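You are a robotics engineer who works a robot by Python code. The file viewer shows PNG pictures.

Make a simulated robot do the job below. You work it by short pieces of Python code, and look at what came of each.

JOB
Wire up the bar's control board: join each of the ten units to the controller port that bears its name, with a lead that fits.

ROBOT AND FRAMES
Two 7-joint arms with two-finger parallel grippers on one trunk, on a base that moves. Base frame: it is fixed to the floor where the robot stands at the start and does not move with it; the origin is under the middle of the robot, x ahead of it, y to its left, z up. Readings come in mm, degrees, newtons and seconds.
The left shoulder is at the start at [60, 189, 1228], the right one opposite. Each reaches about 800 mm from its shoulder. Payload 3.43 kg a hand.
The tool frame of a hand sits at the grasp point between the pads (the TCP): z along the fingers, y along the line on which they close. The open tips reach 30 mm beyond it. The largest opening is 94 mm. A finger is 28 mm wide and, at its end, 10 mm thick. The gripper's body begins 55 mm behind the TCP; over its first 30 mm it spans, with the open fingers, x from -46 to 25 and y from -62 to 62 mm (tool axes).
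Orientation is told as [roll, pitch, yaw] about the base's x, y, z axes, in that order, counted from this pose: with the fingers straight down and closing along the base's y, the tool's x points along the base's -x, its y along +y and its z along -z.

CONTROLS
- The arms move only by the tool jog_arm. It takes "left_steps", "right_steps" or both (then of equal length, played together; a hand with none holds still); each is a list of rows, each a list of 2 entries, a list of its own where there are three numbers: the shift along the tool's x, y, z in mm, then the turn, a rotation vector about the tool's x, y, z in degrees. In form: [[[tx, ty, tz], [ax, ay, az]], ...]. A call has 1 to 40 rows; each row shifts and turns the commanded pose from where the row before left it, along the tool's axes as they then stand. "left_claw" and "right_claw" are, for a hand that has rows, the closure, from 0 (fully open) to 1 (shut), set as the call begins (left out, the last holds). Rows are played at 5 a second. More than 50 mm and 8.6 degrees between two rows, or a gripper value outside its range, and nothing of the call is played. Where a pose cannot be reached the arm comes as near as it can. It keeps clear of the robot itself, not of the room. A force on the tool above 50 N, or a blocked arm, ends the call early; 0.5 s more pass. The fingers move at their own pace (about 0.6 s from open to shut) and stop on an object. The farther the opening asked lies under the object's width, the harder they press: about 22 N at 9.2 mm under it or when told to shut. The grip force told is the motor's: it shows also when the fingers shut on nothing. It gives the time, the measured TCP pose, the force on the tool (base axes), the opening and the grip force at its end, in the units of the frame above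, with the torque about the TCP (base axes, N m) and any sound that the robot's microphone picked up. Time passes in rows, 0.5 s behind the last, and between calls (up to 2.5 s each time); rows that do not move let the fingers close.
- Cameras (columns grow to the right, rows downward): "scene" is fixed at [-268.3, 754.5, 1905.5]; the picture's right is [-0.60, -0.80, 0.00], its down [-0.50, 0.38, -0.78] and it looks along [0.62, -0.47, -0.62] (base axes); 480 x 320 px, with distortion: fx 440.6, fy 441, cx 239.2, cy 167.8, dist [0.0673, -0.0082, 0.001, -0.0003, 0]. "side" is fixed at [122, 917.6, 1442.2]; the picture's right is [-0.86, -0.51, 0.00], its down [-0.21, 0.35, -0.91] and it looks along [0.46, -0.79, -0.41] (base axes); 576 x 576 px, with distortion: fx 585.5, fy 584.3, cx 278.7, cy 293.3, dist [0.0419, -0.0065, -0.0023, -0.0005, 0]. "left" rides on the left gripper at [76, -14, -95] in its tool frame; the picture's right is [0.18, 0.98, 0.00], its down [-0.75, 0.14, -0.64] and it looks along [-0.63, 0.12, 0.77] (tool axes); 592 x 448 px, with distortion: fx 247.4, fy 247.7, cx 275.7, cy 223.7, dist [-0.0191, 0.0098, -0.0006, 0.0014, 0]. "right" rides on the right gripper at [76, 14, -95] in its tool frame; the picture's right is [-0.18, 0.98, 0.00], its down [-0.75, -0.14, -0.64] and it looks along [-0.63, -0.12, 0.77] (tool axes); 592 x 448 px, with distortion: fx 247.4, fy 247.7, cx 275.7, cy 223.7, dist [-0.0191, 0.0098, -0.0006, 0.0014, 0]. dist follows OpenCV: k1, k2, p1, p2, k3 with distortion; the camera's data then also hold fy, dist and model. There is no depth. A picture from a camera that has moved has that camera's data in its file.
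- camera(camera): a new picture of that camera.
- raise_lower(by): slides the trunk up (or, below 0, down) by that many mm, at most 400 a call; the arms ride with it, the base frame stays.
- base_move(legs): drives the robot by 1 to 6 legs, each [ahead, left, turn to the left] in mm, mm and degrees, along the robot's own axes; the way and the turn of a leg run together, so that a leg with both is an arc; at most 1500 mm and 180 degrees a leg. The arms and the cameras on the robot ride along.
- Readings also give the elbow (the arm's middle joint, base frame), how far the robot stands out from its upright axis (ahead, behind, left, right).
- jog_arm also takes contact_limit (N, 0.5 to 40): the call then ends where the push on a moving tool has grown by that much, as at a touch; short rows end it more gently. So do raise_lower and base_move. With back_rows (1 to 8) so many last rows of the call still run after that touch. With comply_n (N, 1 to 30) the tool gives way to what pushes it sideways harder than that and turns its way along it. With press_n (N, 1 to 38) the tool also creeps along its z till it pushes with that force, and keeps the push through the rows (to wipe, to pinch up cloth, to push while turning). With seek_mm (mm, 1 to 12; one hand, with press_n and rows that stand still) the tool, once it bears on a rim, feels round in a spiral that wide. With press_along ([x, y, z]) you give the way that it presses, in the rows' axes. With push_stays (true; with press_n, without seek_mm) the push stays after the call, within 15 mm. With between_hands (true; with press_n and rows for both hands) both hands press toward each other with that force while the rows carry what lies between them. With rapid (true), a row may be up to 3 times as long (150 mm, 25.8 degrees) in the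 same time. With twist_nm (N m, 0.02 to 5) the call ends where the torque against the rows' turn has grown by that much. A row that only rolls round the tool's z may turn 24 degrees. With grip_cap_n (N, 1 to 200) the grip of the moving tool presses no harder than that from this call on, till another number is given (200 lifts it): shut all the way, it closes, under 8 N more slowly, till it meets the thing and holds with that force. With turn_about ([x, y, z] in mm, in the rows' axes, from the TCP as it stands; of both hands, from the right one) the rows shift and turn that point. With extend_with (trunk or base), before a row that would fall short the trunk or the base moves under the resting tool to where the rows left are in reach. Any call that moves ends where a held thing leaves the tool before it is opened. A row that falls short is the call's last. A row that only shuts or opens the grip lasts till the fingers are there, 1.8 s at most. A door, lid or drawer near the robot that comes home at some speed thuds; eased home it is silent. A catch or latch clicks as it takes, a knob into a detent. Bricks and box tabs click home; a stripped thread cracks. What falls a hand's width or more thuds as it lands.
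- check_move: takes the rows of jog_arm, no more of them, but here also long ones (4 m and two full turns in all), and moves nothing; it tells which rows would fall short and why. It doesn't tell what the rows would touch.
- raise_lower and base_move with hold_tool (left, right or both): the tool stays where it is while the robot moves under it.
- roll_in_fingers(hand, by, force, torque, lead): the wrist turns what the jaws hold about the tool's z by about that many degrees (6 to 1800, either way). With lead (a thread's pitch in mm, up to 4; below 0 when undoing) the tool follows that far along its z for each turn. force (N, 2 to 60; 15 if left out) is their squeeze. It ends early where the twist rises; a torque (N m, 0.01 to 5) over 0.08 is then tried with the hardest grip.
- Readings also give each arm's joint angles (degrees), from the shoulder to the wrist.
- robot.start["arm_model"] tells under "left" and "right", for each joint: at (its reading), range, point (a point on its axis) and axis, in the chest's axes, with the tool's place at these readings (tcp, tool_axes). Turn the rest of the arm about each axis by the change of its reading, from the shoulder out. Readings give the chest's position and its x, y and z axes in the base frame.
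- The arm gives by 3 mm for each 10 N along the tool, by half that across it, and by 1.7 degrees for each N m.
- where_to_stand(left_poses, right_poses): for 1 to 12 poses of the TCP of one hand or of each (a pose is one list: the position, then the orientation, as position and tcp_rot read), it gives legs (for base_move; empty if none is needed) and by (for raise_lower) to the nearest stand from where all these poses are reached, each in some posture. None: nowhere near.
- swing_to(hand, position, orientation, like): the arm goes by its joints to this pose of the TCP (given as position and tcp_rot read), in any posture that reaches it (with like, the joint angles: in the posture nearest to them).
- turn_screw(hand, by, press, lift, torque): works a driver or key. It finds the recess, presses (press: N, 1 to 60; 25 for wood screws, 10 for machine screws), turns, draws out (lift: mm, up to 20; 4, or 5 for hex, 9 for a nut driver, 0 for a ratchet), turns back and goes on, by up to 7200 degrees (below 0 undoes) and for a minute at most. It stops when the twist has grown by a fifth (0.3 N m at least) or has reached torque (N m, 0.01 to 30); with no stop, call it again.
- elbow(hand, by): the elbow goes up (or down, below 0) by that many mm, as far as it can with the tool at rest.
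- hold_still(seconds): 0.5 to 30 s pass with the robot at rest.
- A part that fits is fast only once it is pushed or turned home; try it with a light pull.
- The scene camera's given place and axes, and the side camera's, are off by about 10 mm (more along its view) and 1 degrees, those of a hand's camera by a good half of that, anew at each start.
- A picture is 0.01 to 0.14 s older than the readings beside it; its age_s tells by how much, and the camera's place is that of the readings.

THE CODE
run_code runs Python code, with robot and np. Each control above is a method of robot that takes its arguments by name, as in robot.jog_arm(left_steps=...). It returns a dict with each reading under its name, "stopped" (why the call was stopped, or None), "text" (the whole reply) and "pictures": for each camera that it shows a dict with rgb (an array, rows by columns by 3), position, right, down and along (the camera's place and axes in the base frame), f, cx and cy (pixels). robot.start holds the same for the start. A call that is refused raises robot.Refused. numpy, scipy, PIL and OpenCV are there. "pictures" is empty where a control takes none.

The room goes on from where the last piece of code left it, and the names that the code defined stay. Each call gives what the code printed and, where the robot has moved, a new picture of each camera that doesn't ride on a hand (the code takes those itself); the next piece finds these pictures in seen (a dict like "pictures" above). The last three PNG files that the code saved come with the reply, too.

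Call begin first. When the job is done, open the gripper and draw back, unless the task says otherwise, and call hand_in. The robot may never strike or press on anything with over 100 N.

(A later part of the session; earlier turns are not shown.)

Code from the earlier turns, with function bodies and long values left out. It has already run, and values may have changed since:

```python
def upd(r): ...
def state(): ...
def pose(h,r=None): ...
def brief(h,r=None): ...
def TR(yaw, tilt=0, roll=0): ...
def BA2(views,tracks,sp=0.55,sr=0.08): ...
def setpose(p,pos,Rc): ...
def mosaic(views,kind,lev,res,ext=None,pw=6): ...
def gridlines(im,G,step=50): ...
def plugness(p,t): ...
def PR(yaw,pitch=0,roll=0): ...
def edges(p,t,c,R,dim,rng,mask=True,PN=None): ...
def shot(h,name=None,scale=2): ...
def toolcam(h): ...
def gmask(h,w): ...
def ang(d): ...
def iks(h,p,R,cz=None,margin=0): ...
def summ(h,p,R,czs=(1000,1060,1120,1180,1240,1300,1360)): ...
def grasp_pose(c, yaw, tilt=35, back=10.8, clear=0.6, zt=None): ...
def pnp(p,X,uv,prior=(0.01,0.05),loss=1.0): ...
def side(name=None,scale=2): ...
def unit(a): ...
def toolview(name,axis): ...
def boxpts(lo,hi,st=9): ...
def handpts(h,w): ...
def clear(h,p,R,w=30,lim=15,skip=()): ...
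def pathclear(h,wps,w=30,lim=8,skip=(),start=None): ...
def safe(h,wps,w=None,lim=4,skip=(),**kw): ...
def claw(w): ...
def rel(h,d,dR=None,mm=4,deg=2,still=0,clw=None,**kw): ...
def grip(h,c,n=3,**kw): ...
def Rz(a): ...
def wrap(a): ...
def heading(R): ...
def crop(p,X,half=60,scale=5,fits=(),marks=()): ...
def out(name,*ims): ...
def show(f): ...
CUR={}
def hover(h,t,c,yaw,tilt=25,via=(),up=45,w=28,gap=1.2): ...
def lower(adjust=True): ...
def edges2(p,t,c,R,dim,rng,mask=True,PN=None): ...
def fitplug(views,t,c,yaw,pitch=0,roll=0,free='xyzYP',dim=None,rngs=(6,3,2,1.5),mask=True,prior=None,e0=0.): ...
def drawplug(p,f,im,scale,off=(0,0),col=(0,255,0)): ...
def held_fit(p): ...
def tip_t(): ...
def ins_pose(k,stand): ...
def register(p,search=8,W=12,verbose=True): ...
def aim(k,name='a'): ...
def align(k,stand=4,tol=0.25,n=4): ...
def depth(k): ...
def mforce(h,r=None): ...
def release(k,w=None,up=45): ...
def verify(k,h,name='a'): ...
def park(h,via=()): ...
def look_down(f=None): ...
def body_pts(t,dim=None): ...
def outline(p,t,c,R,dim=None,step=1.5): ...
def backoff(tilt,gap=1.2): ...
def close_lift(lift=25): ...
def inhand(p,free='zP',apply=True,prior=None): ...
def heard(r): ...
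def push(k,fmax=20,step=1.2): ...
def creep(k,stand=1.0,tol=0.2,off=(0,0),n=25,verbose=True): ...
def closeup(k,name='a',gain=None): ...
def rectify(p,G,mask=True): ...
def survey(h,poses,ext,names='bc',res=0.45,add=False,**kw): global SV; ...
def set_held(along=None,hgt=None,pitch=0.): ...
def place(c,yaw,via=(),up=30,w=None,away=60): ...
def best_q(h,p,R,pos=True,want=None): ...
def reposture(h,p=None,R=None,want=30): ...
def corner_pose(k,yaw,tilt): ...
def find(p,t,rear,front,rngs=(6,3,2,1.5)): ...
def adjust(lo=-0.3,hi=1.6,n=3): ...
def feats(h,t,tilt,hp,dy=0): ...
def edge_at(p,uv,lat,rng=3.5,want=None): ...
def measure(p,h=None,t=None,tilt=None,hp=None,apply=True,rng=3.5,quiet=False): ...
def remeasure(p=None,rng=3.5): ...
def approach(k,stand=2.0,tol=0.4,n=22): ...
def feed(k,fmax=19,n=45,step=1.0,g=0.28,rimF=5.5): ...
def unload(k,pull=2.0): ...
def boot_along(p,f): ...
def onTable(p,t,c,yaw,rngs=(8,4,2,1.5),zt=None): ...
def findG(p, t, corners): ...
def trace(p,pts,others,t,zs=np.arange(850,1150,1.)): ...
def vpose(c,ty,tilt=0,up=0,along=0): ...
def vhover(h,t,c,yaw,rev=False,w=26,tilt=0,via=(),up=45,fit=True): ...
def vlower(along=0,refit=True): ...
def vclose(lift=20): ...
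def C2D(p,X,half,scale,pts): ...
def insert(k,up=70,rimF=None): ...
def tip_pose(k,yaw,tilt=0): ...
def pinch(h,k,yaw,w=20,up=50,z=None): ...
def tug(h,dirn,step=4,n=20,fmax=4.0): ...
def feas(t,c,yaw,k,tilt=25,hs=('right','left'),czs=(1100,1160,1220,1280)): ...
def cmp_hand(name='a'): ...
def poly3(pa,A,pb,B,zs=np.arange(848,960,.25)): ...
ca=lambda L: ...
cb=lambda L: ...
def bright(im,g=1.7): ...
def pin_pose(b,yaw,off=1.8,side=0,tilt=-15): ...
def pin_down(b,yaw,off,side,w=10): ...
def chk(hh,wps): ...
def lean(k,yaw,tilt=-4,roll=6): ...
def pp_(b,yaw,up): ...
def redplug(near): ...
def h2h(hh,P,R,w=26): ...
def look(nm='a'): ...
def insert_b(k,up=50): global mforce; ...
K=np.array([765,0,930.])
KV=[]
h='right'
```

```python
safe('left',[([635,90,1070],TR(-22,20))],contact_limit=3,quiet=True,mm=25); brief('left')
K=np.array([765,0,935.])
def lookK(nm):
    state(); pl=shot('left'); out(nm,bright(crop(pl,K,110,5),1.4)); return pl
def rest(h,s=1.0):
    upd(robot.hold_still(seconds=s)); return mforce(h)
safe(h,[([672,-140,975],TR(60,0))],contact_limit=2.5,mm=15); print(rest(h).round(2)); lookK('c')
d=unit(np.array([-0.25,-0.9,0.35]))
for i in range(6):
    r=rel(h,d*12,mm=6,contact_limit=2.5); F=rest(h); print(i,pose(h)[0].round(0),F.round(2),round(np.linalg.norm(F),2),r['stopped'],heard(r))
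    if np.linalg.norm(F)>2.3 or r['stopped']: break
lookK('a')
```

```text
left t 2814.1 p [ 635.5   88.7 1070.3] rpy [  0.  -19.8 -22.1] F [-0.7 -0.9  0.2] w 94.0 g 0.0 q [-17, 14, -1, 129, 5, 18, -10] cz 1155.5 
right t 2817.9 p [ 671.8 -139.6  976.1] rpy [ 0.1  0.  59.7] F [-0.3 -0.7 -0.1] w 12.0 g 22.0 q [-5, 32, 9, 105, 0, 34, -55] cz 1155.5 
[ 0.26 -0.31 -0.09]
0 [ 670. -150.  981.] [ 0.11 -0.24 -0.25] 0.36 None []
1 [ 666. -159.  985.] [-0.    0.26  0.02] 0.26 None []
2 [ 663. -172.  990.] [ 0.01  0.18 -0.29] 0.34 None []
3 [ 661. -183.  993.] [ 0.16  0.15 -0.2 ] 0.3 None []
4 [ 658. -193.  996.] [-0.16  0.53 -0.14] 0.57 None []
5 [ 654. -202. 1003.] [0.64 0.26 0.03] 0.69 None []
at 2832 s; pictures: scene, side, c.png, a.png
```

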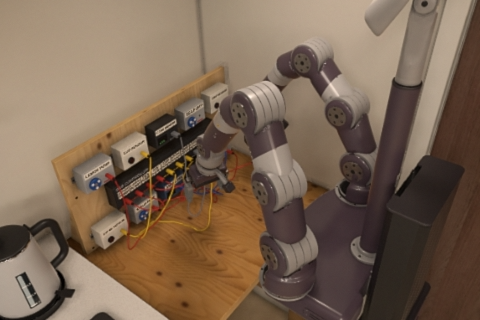

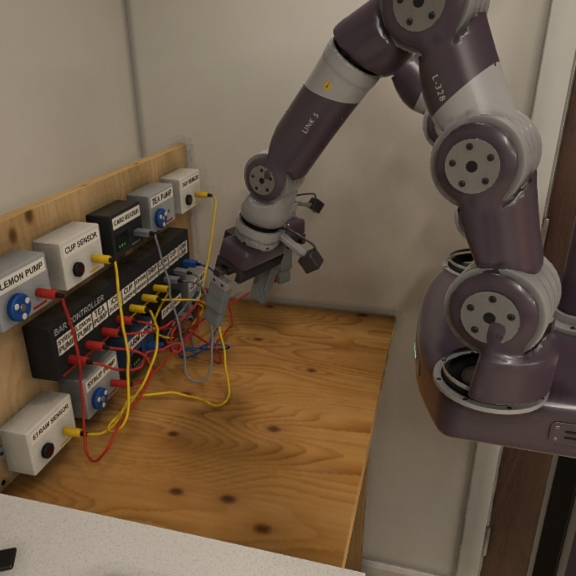

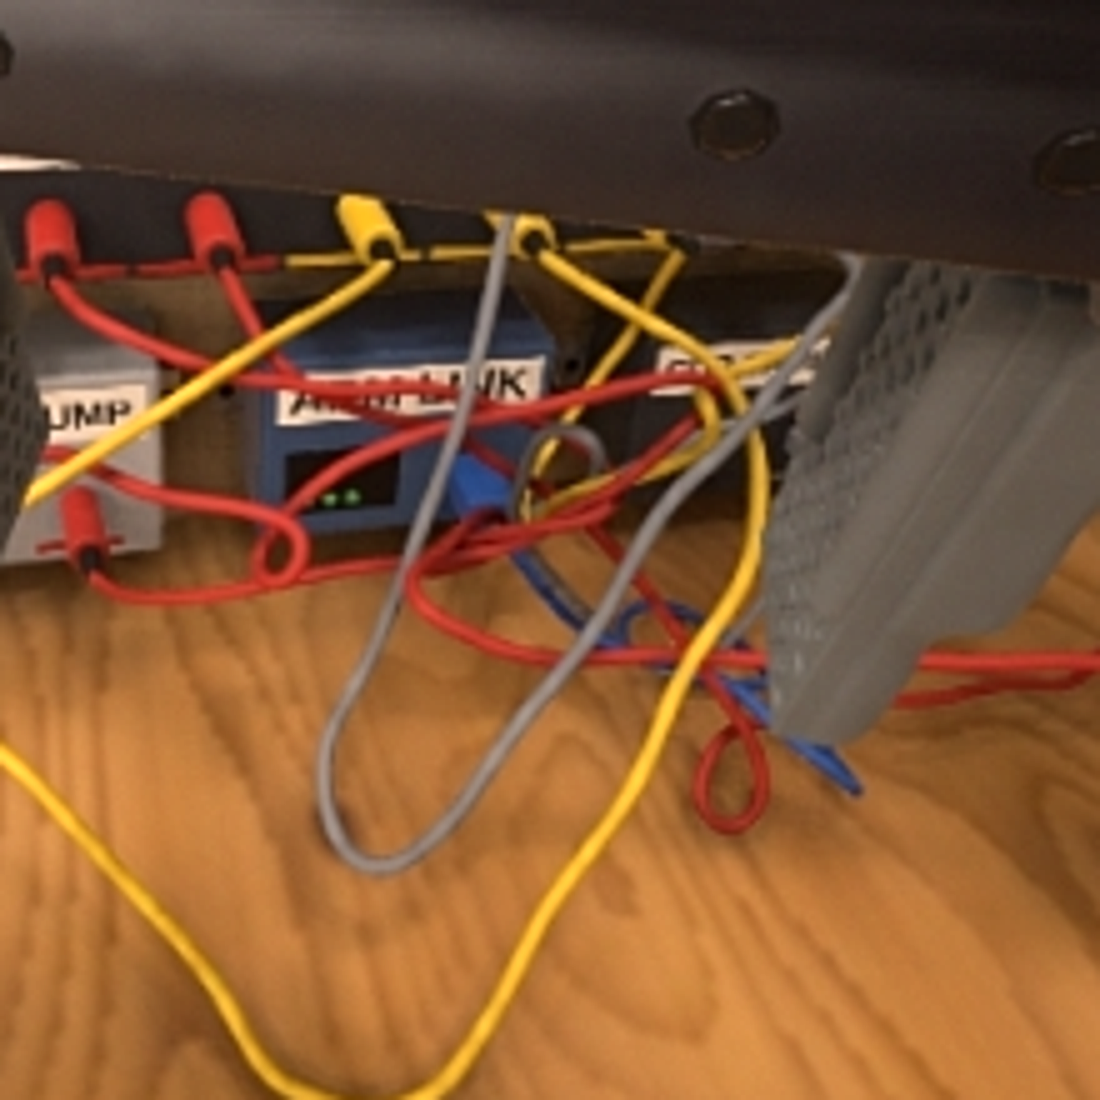

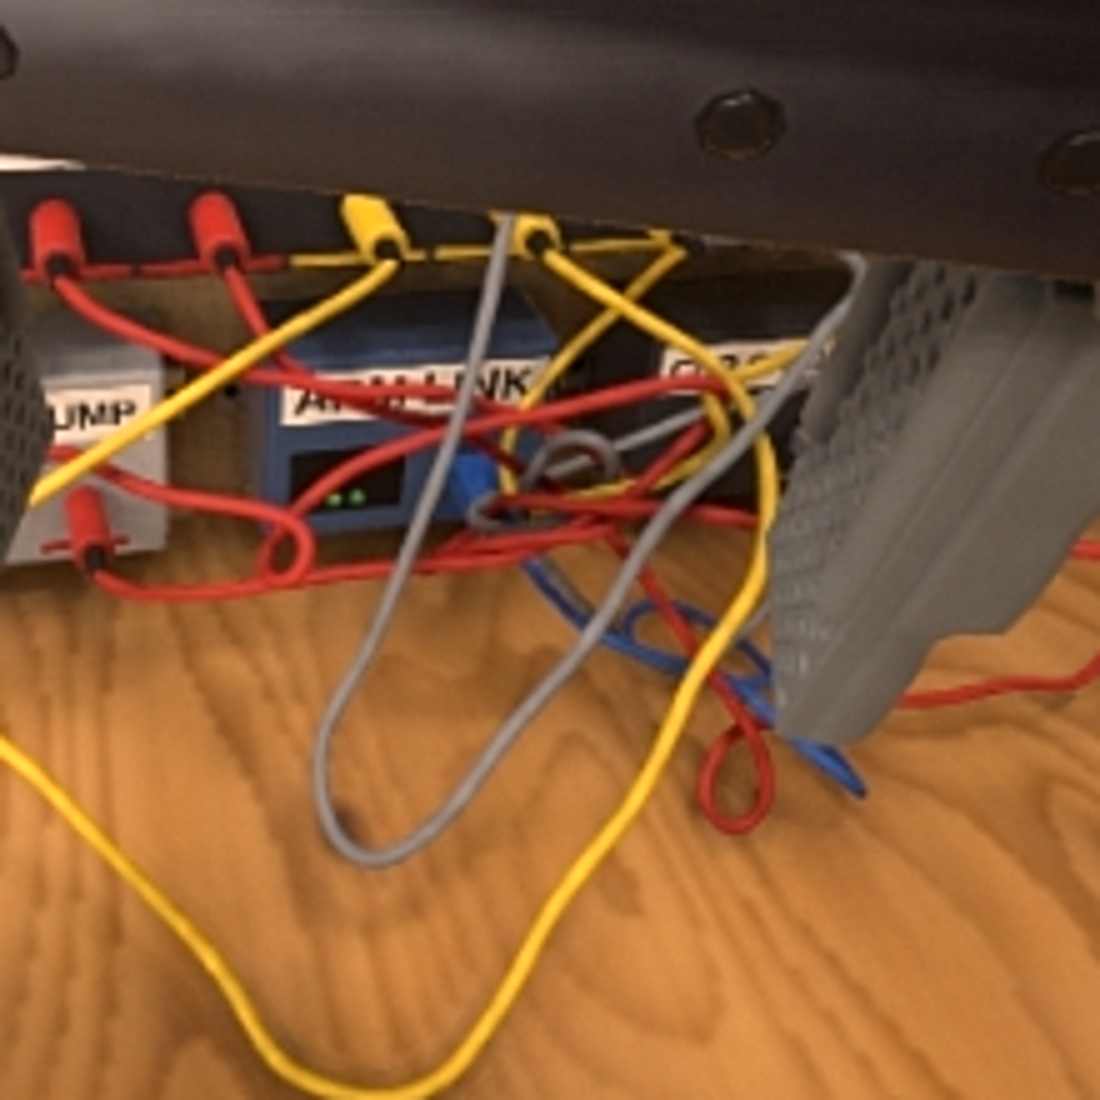

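```python
d=unit(np.array([0.05,-0.15,1.0]))
for i in range(9):
    r=rel(h,d*14,mm=7,contact_limit=2.5); F=rest(h); print(i,pose(h)[0].round(0),F.round(2),round(np.linalg.norm(F),2),r['stopped'],heard(r))
    if np.linalg.norm(F)>2.3 or r['stopped']: break
    if i==4: lookK('c')
lookK('a'); brief(h)
```

```text
0 [ 656. -205. 1016.] [ 0.73  0.88 -0.39] 1.21 None []
1 [ 657. -207. 1030.] [ 0.57  0.91 -0.51] 1.19 None []
2 [ 656. -211. 1043.] [ 0.41  1.11 -0.43] 1.26 None []
3 [ 658. -212. 1056.] [ 0.74  1.21 -0.51] 1.5 None []
4 [ 660. -214. 1071.] [ 0.93  1.48 -0.68] 1.87 None []
5 [ 659. -215. 1084.] [ 0.55  1.37 -0.49] 1.56 None []
6 [ 660. -217. 1098.] [ 0.37  0.77 -0.65] 1.07 None []
7 [ 661. -220. 1111.] [ 0.1   0.76 -0.78] 1.09 None []
right t 2849.9 p [ 661.1 -221.1 1113.5] rpy [ 0.1  0.  59.7] F [0.5 0.9 0.2] w 12.0 g 21.8 q [7, 20, 1, 104, 0, 56, -67] cz 1156.9 
   >> right hand out of reach, approached as far as the arm can: row 1 (row 1: joint 6 at its end (1 is at the shoulder); short by 6.0 mm and 0.0 degrees)
Traceback (most recent call last):
  File "code280", line 3, in <module>
    r=rel(h,d*14,mm=7,contact_limit=2.5); F=rest(h); print(i,pose(h)[0].round(0),F.round(2),round(np.linalg.norm(F),2),r['stopped'],heard(r))
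  File "code28", line 52, in rel
    if 'out of reach' in r['text']: brief(h);extra(r);raise Fail('reach')
                                                      ^^^^^^^^^^^^^^^^^^^
Fail: reach
at 2850 s; pictures: scene, side, c.png
```

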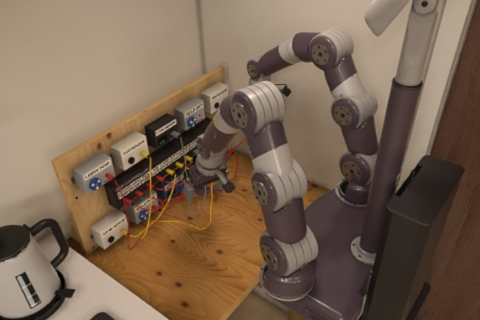

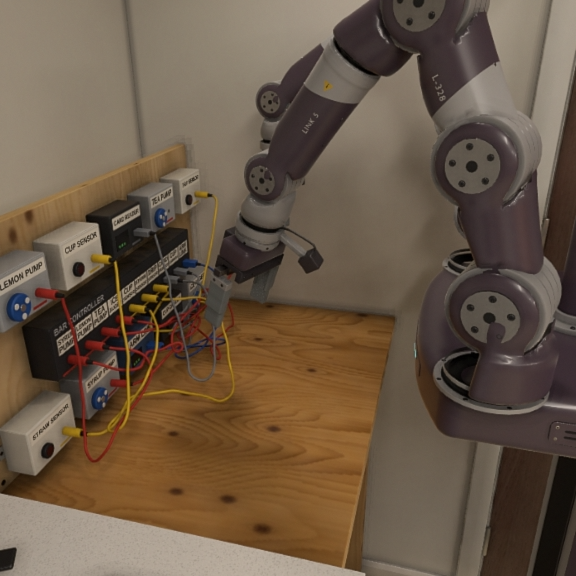

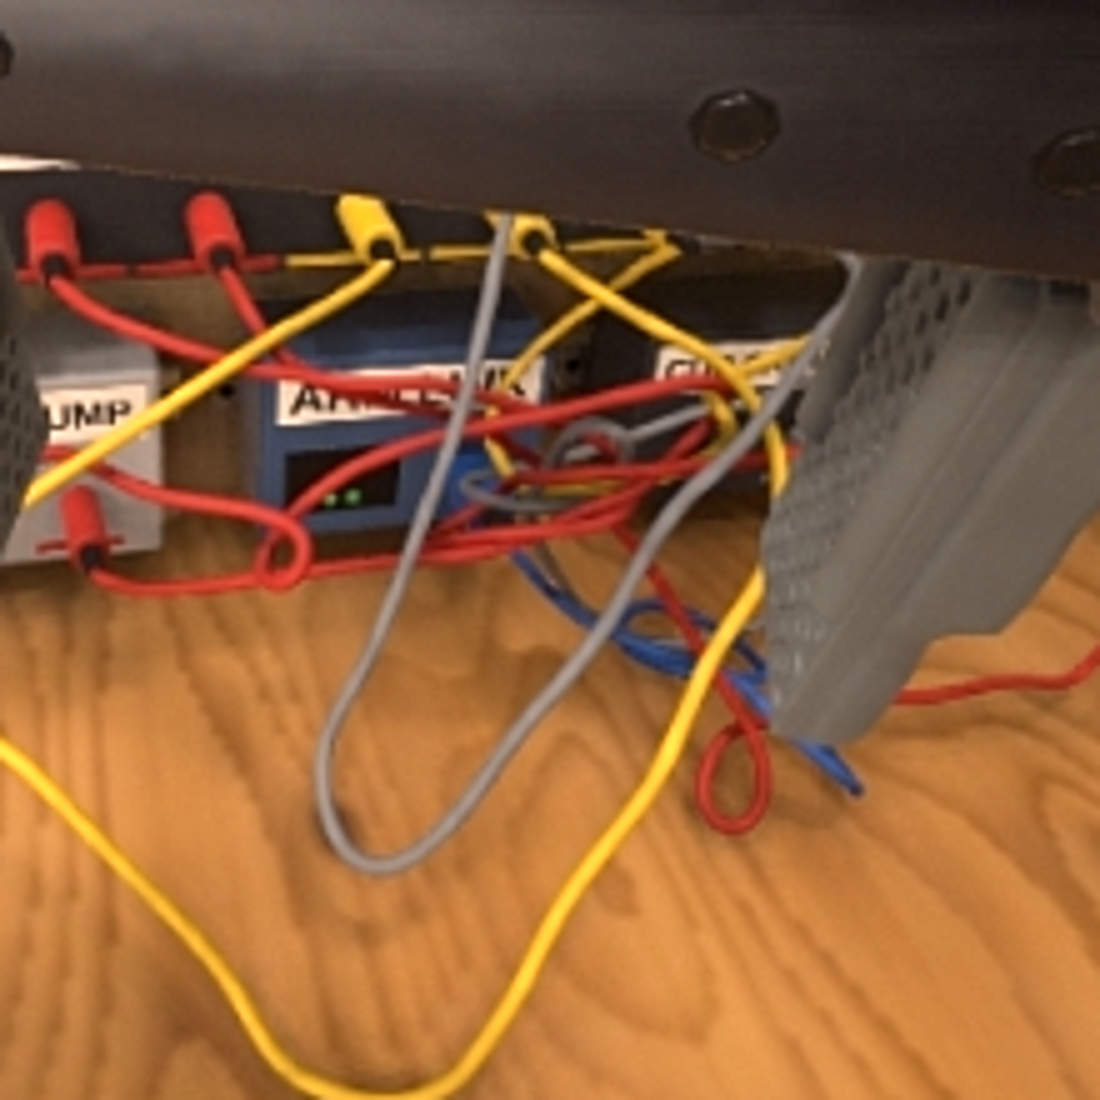

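```python
lookK('c')
rel(h,[-10,-6,-16],mm=7,contact_limit=2.5)
d=unit(np.array([-0.7,-0.6,0.0]))
for i in range(3):
    r=rel(h,d*11,mm=6,contact_limit=2.5); F=rest(h); print(i,pose(h)[0].round(0),F.round(2),round(np.linalg.norm(F),2),r['stopped'],heard(r))
    if np.linalg.norm(F)>2.2 or r['stopped']: break
lookK('a'); brief(h); print(clear(h,*pose(h),12,40))
```

```text
0 [ 640. -233. 1097.] [ 0.47  0.67 -0.46] 0.94 None []
1 [ 634. -242. 1097.] [ 0.58  0.77 -0.74] 1.22 None []
2 [ 626. -249. 1097.] [ 0.56  0.9  -0.63] 1.24 None []
right t 2858.2 p [ 626.  -248.7 1097. ] rpy [ 0.1  0.  59.7] F [ 0.   0.8 -0.8] w 12.0 g 22.0 q [12, 15, 4, 111, 0, 50, -72] cz 1156.9 
[(18.3, 'camera', 'wall')]
at 2858 s; pictures: scene, side, c.png, a.png
```

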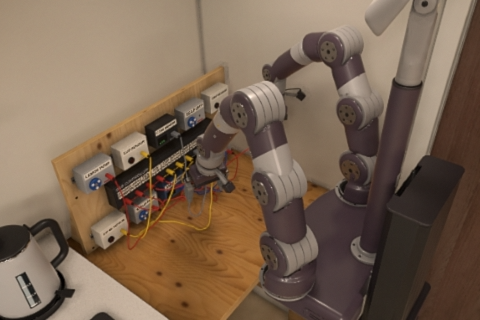

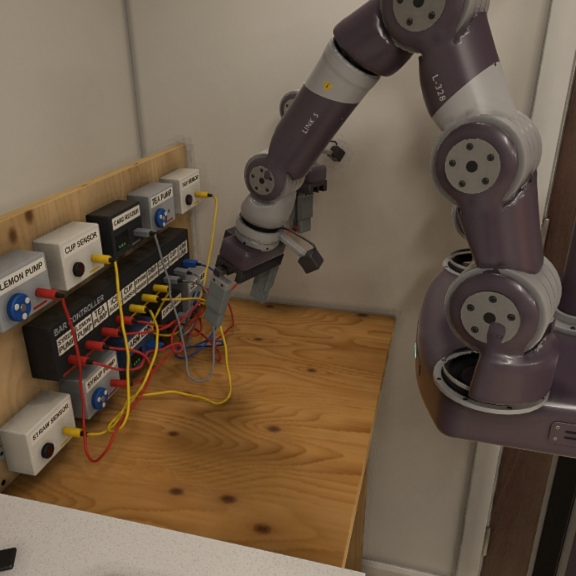

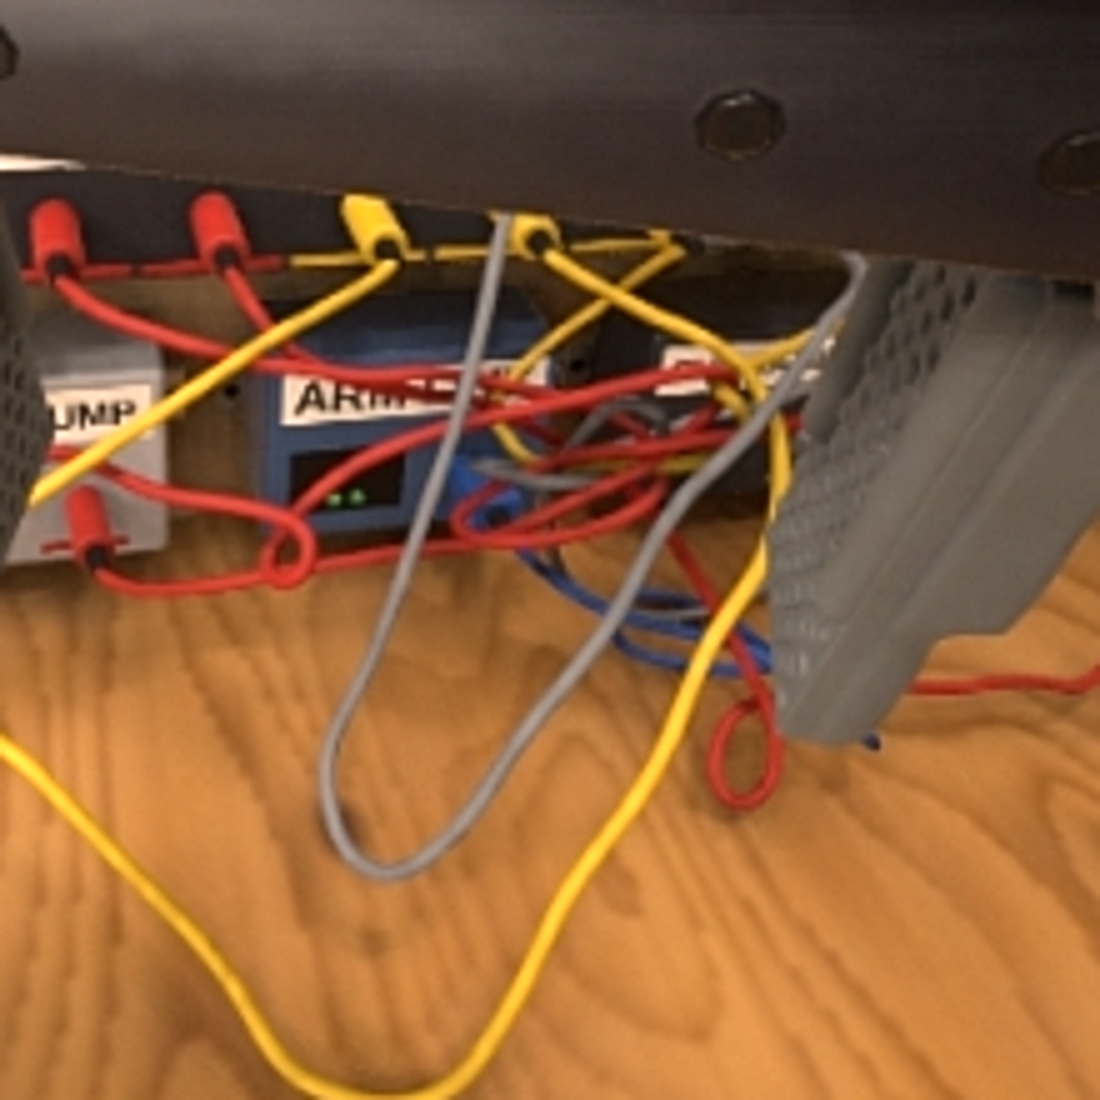

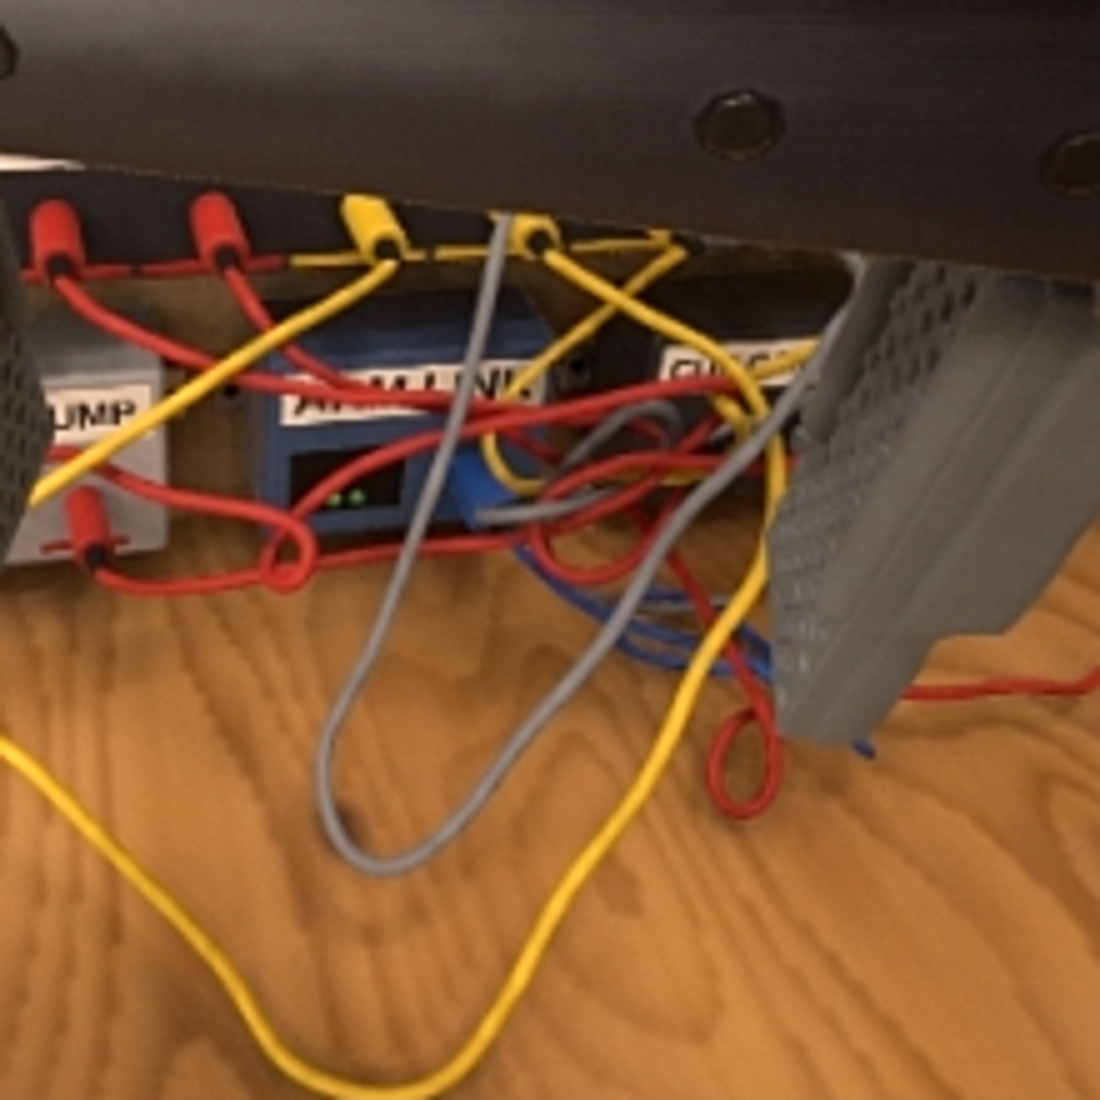

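```python
p=place([612,-180],-100,via=[([620,-200,1000],TR(68,0))],up=15,w=22,away=70)
f=onTable(p,'R',[612,-180],-100); print(show(f)); out('a',crop(p,[612,-180,856],70,5,[f])); lookK('c')
```

```text
right t 2869.4 p [ 611.4 -180.7  880.7] rpy [-0.1  0.1 79.9] F [-0.2  0.4  0.1] w 12.0 g 22.0 q [1, 35, 22, 112, -1, 11, -81] cz 1156.9 STOP: stopped in row 7 (right hand): the force on the tool changed by as much as was asked; the commanded pose now lies on the row's line, as far along as the tool got
c [ 610.7 -182.4  856.2] yaw -121.5 pitch 0.0 rms 0.38 n [(1067, 0.5)]
at 2875 s; pictures: scene, side, b.png, a.png, c.png
```

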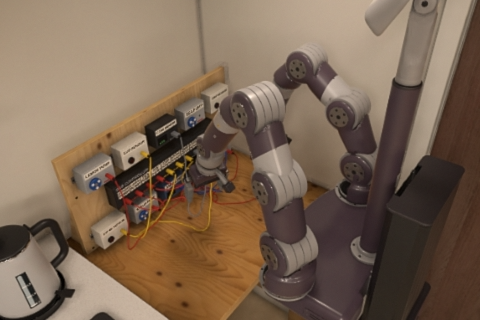

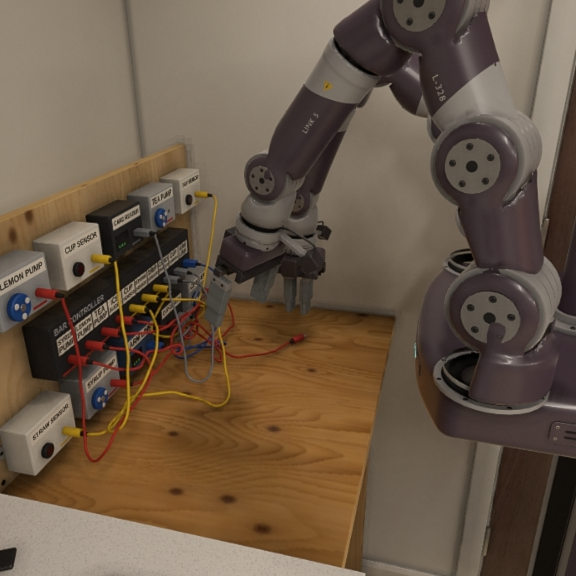

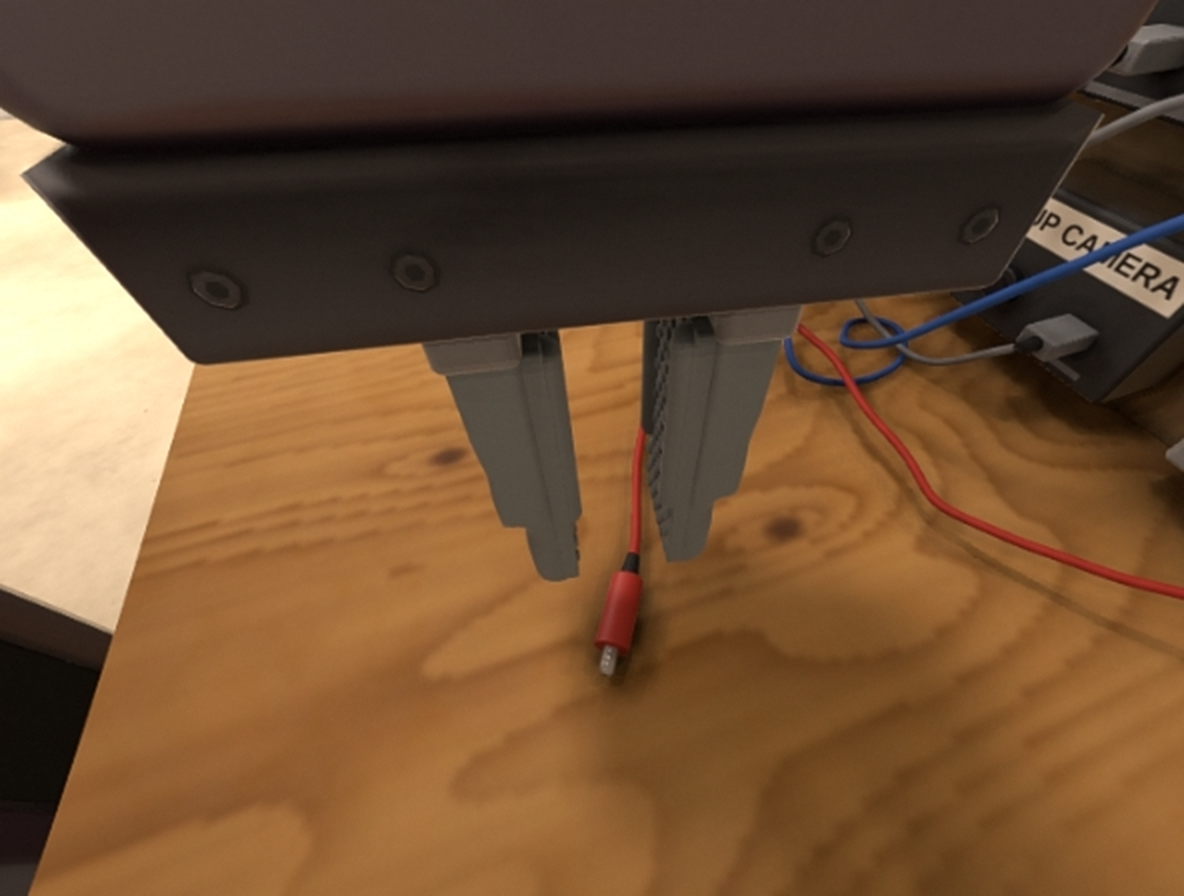

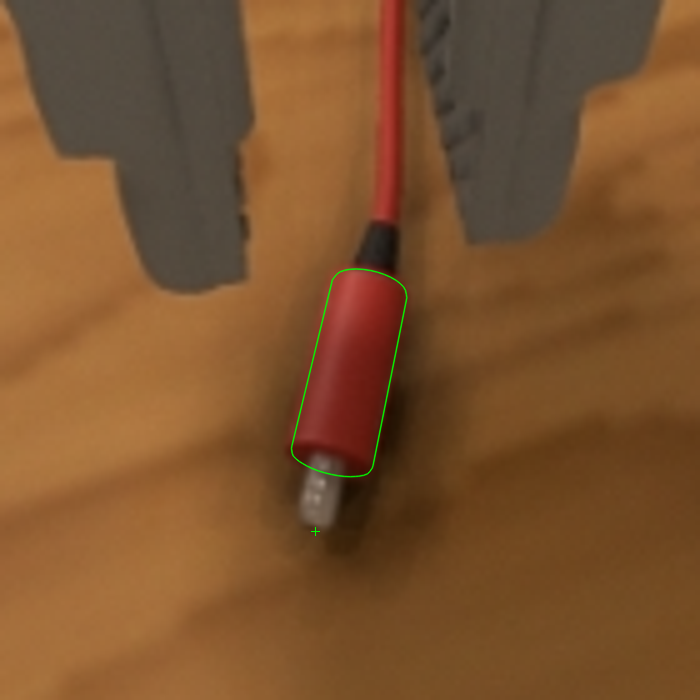

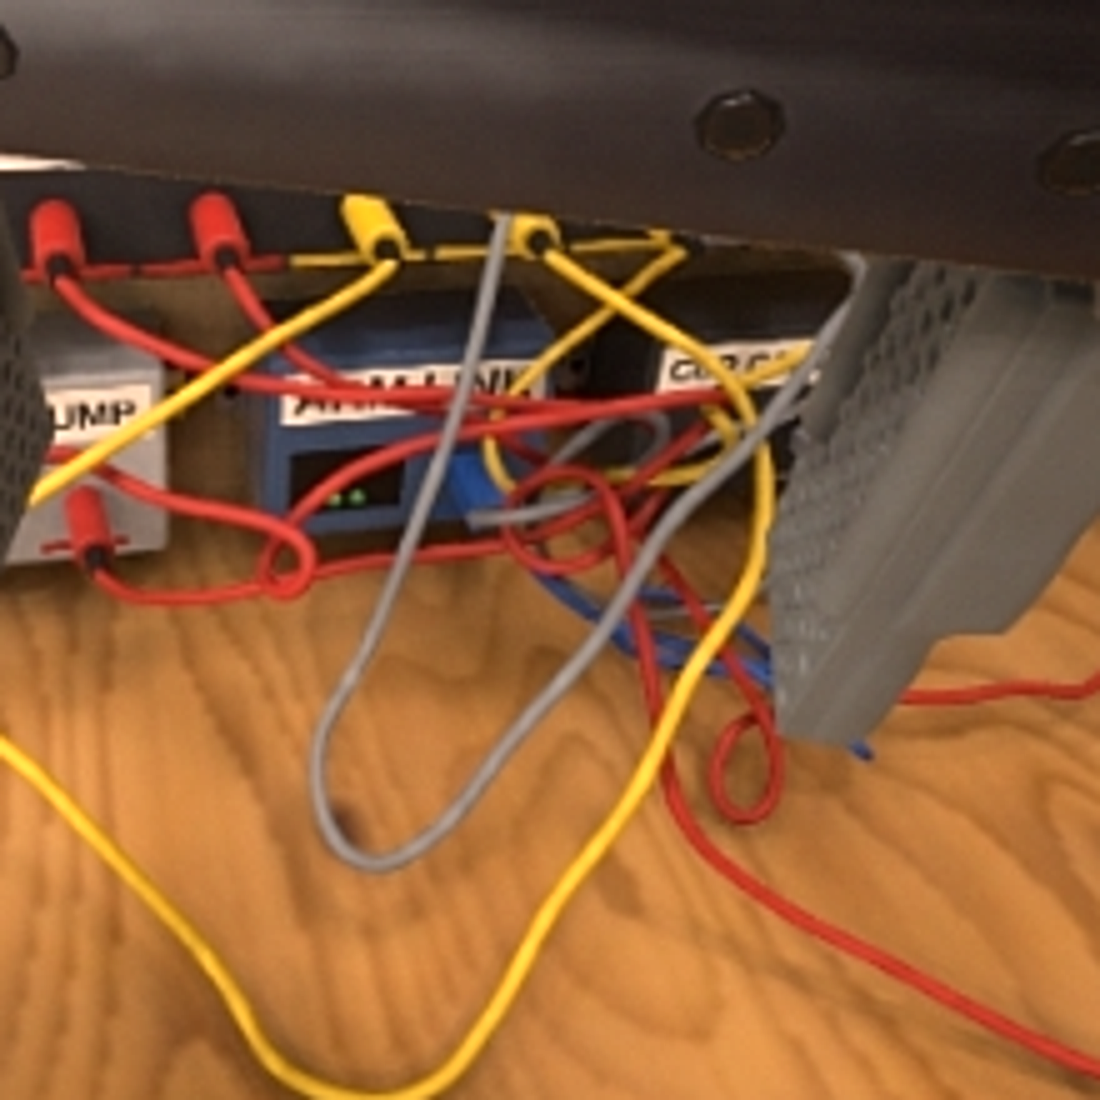

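```python
safe('left',[([625,150,1070],TR(-32,18))],contact_limit=3,quiet=True,mm=25)
feas('R',f['c'],f['yaw'],'t3',hs=('right',),czs=(1120,1160,1210))
hover(h,'R',f['c'],f['yaw'],25,via=[([590,-180,980],TR(20,0)),([590,-185,980],TR(-60,10))],w=22,up=45)
```

```text
right grasp  | 1120: q6 43..51 q5 -25 q7 152 | 1160: q6 39..51 q5 -26 q7 154 | 1210: q6 35..51 q5 -27 q7 155 []
right t3  | 1120: q6 49..51 q5 -2 q7 4 | 1160: q6 42..51 q5 -2 q7 4 | 1210: q6 33..51 q5 -2 q7 5 [(1.4, 'finger', 'ut3'), (4.0, 'finger', 'disct3')]
clear [(1.1, 'finger', 'table')]
right t 2885.2 p [ 617.7 -170.5  930.3] rpy [   0.2  -25.2 -121.5] F [-0.3 -0.   0. ] w 21.8 g 0.1 q [-12, 29, 34, 90, -25, 48, 153] cz 1156.6 
c [ 611.6 -182.1  856.2] yaw -122.7 pitch 0.0 rms 0.44 n [(1069, 0.61)]
at 2886 s; pictures: scene, side, a.png, b.png
```

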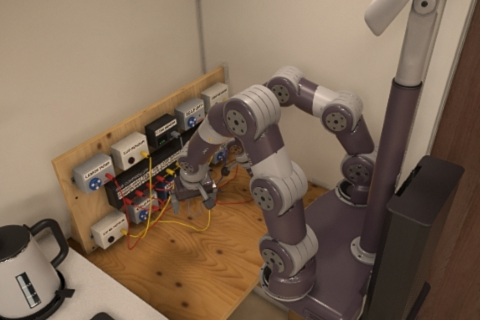

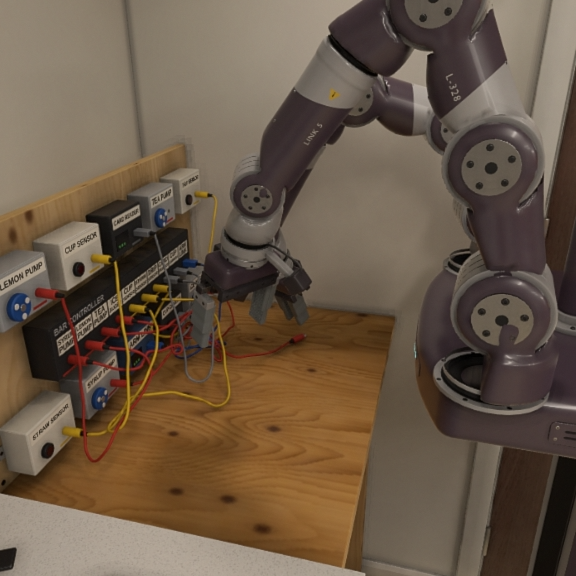

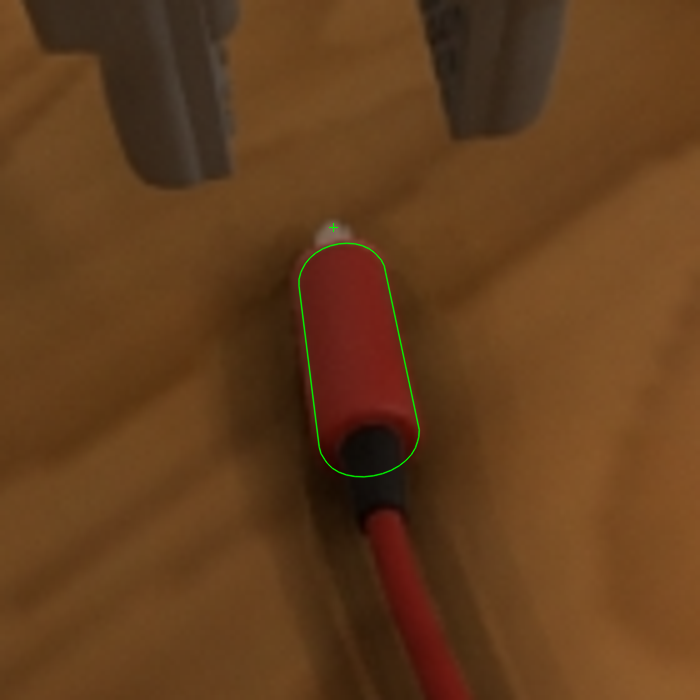

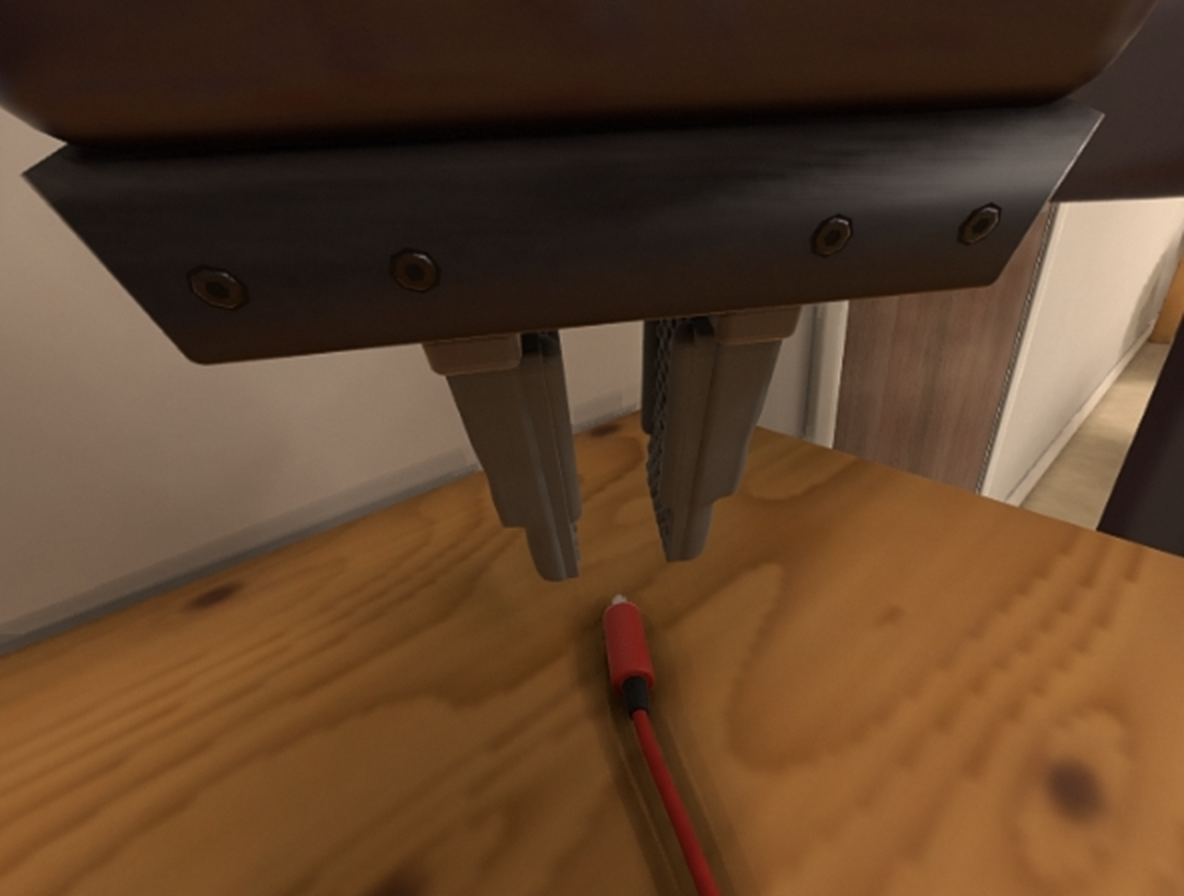

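```python
lower(); adjust()
```

```text
16 up c [ 611.6 -181.2  856.2] yaw -122.6 pitch 0.0 rms 0.70 n [(1070, 0.61)]
right t 2891.2 p [ 619.5 -170.   883.2] rpy [   0.2  -24.8 -122.7] F [ 0.2 -0.7 -0.2] w 21.8 g 0.0 q [-11, 35, 36, 86, -26, 44, 156] cz 1156.6 STOP: stopped in row 8 (right hand): the force on the tool changed by as much as was asked; the commanded pose now lies on the row's line, as far along as the tool got
corner z -0.2
c [ 612.3 -180.7  856.7] yaw -122.9 pitch 0.0 rms 0.20 n [(1071, 0.3)]
plug middle from corner: along 12.6 (want 12.8) side -0.6 up 6.8 yaw diff -0.2
at 2892 s; pictures: scene, side, a.png
```

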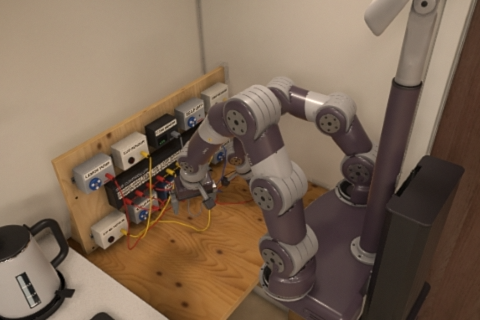

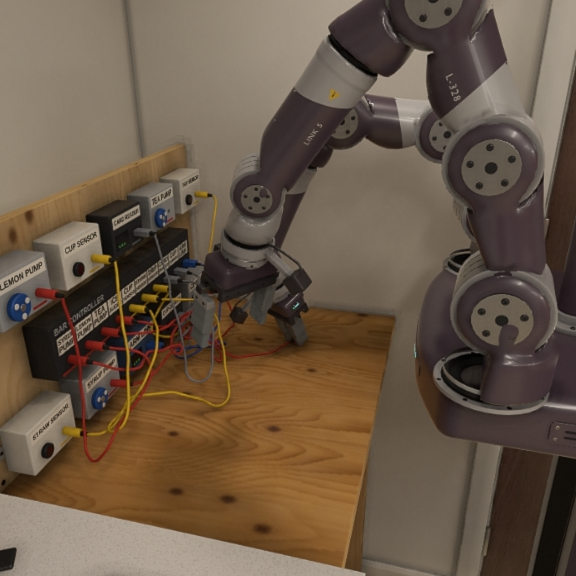

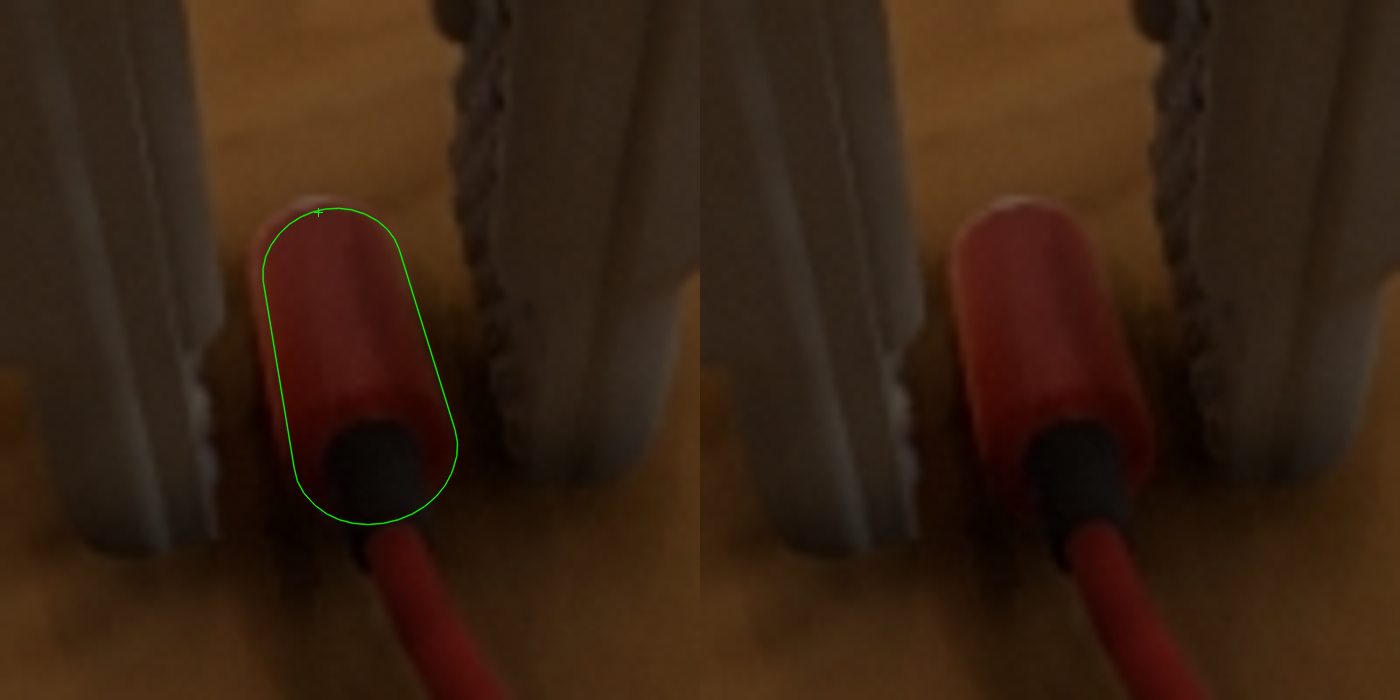

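```python
CUR['e'][0]=13.3
close_lift(25); measure(CUR['ref'],apply=False)
ip,iR=ins_pose('t3',22); print(ip.round(1))
safe(h,[([612,-170,985],TR(-100,25))],contact_limit=2.5,mm=15)
r=upd(robot.raise_lower(by=50)); brief(h); brief('left')
wps=[([650,-165,1095],TR(-60,25)),([720,-150,1138],TR(-22,25)),(ip-[25,0,0],iR)]; print(chk(h,wps))
safe(h,wps,contact_limit=2.5,mm=15); print(rest(h).round(2)); lookK('c')
```

```text
right t 2893.2 p [ 619.  -169.9  883.4] rpy [   0.1  -24.8 -122.7] F [ 0.1 -0.5 -0.4] w 11.6 g 22.1 q [-11, 35, 36, 86, -26, 44, 156] cz 1156.6 
right t 2895.9 p [ 619.6 -170.2  907.5] rpy [   0.1  -24.8 -122.7] F [0.3 0.4 0. ] w 11.6 g 22.0 q [-11, 32, 35, 88, -25, 46, 154] cz 1156.6 
measure: h 6.54 pitch 0.4 (was 6.75 0.0) contrast 68 17  tip dz -0.07
[ 798.5 -142.6 1146.5]
right t 2899.4 p [ 612.9 -170.2  983.1] rpy [  -0.1  -24.9 -100. ] F [-0.4  0.5  0.6] w 11.6 g 22.0 q [-14, 17, 33, 99, -32, 47, 139] cz 1156.6 
right t 2900.6 p [ 612.5 -170.8 1033.2] rpy [  -0.2  -24.9 -100. ] F [-0.2 -0.7  0.6] w 11.6 g 22.4 q [-14, 17, 33, 99, -32, 46, 139] cz 1205.7 
left t 2900.6 p [ 625.7  149.8 1119. ] rpy [  0.1 -17.9 -32.1] F [ 0.7  0.4 -0.6] w 94.0 g 0.0 q [-4, 12, 1, 130, 22, 22, -47] cz 1205.7 
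every row is in reach
right t 2909.5 p [ 773.2 -142.  1147.1] rpy [  0.2 -25.   -0.1] F [ 0.1  0.3 -0.9] w 11.6 g 22.0 q [-4, 21, 12, 94, -4, 28, 7] cz 1205.7 
[ 0.03 -0.06 -0.45]
at 2911 s; pictures: scene, side, a.png, b.png, c.png
```

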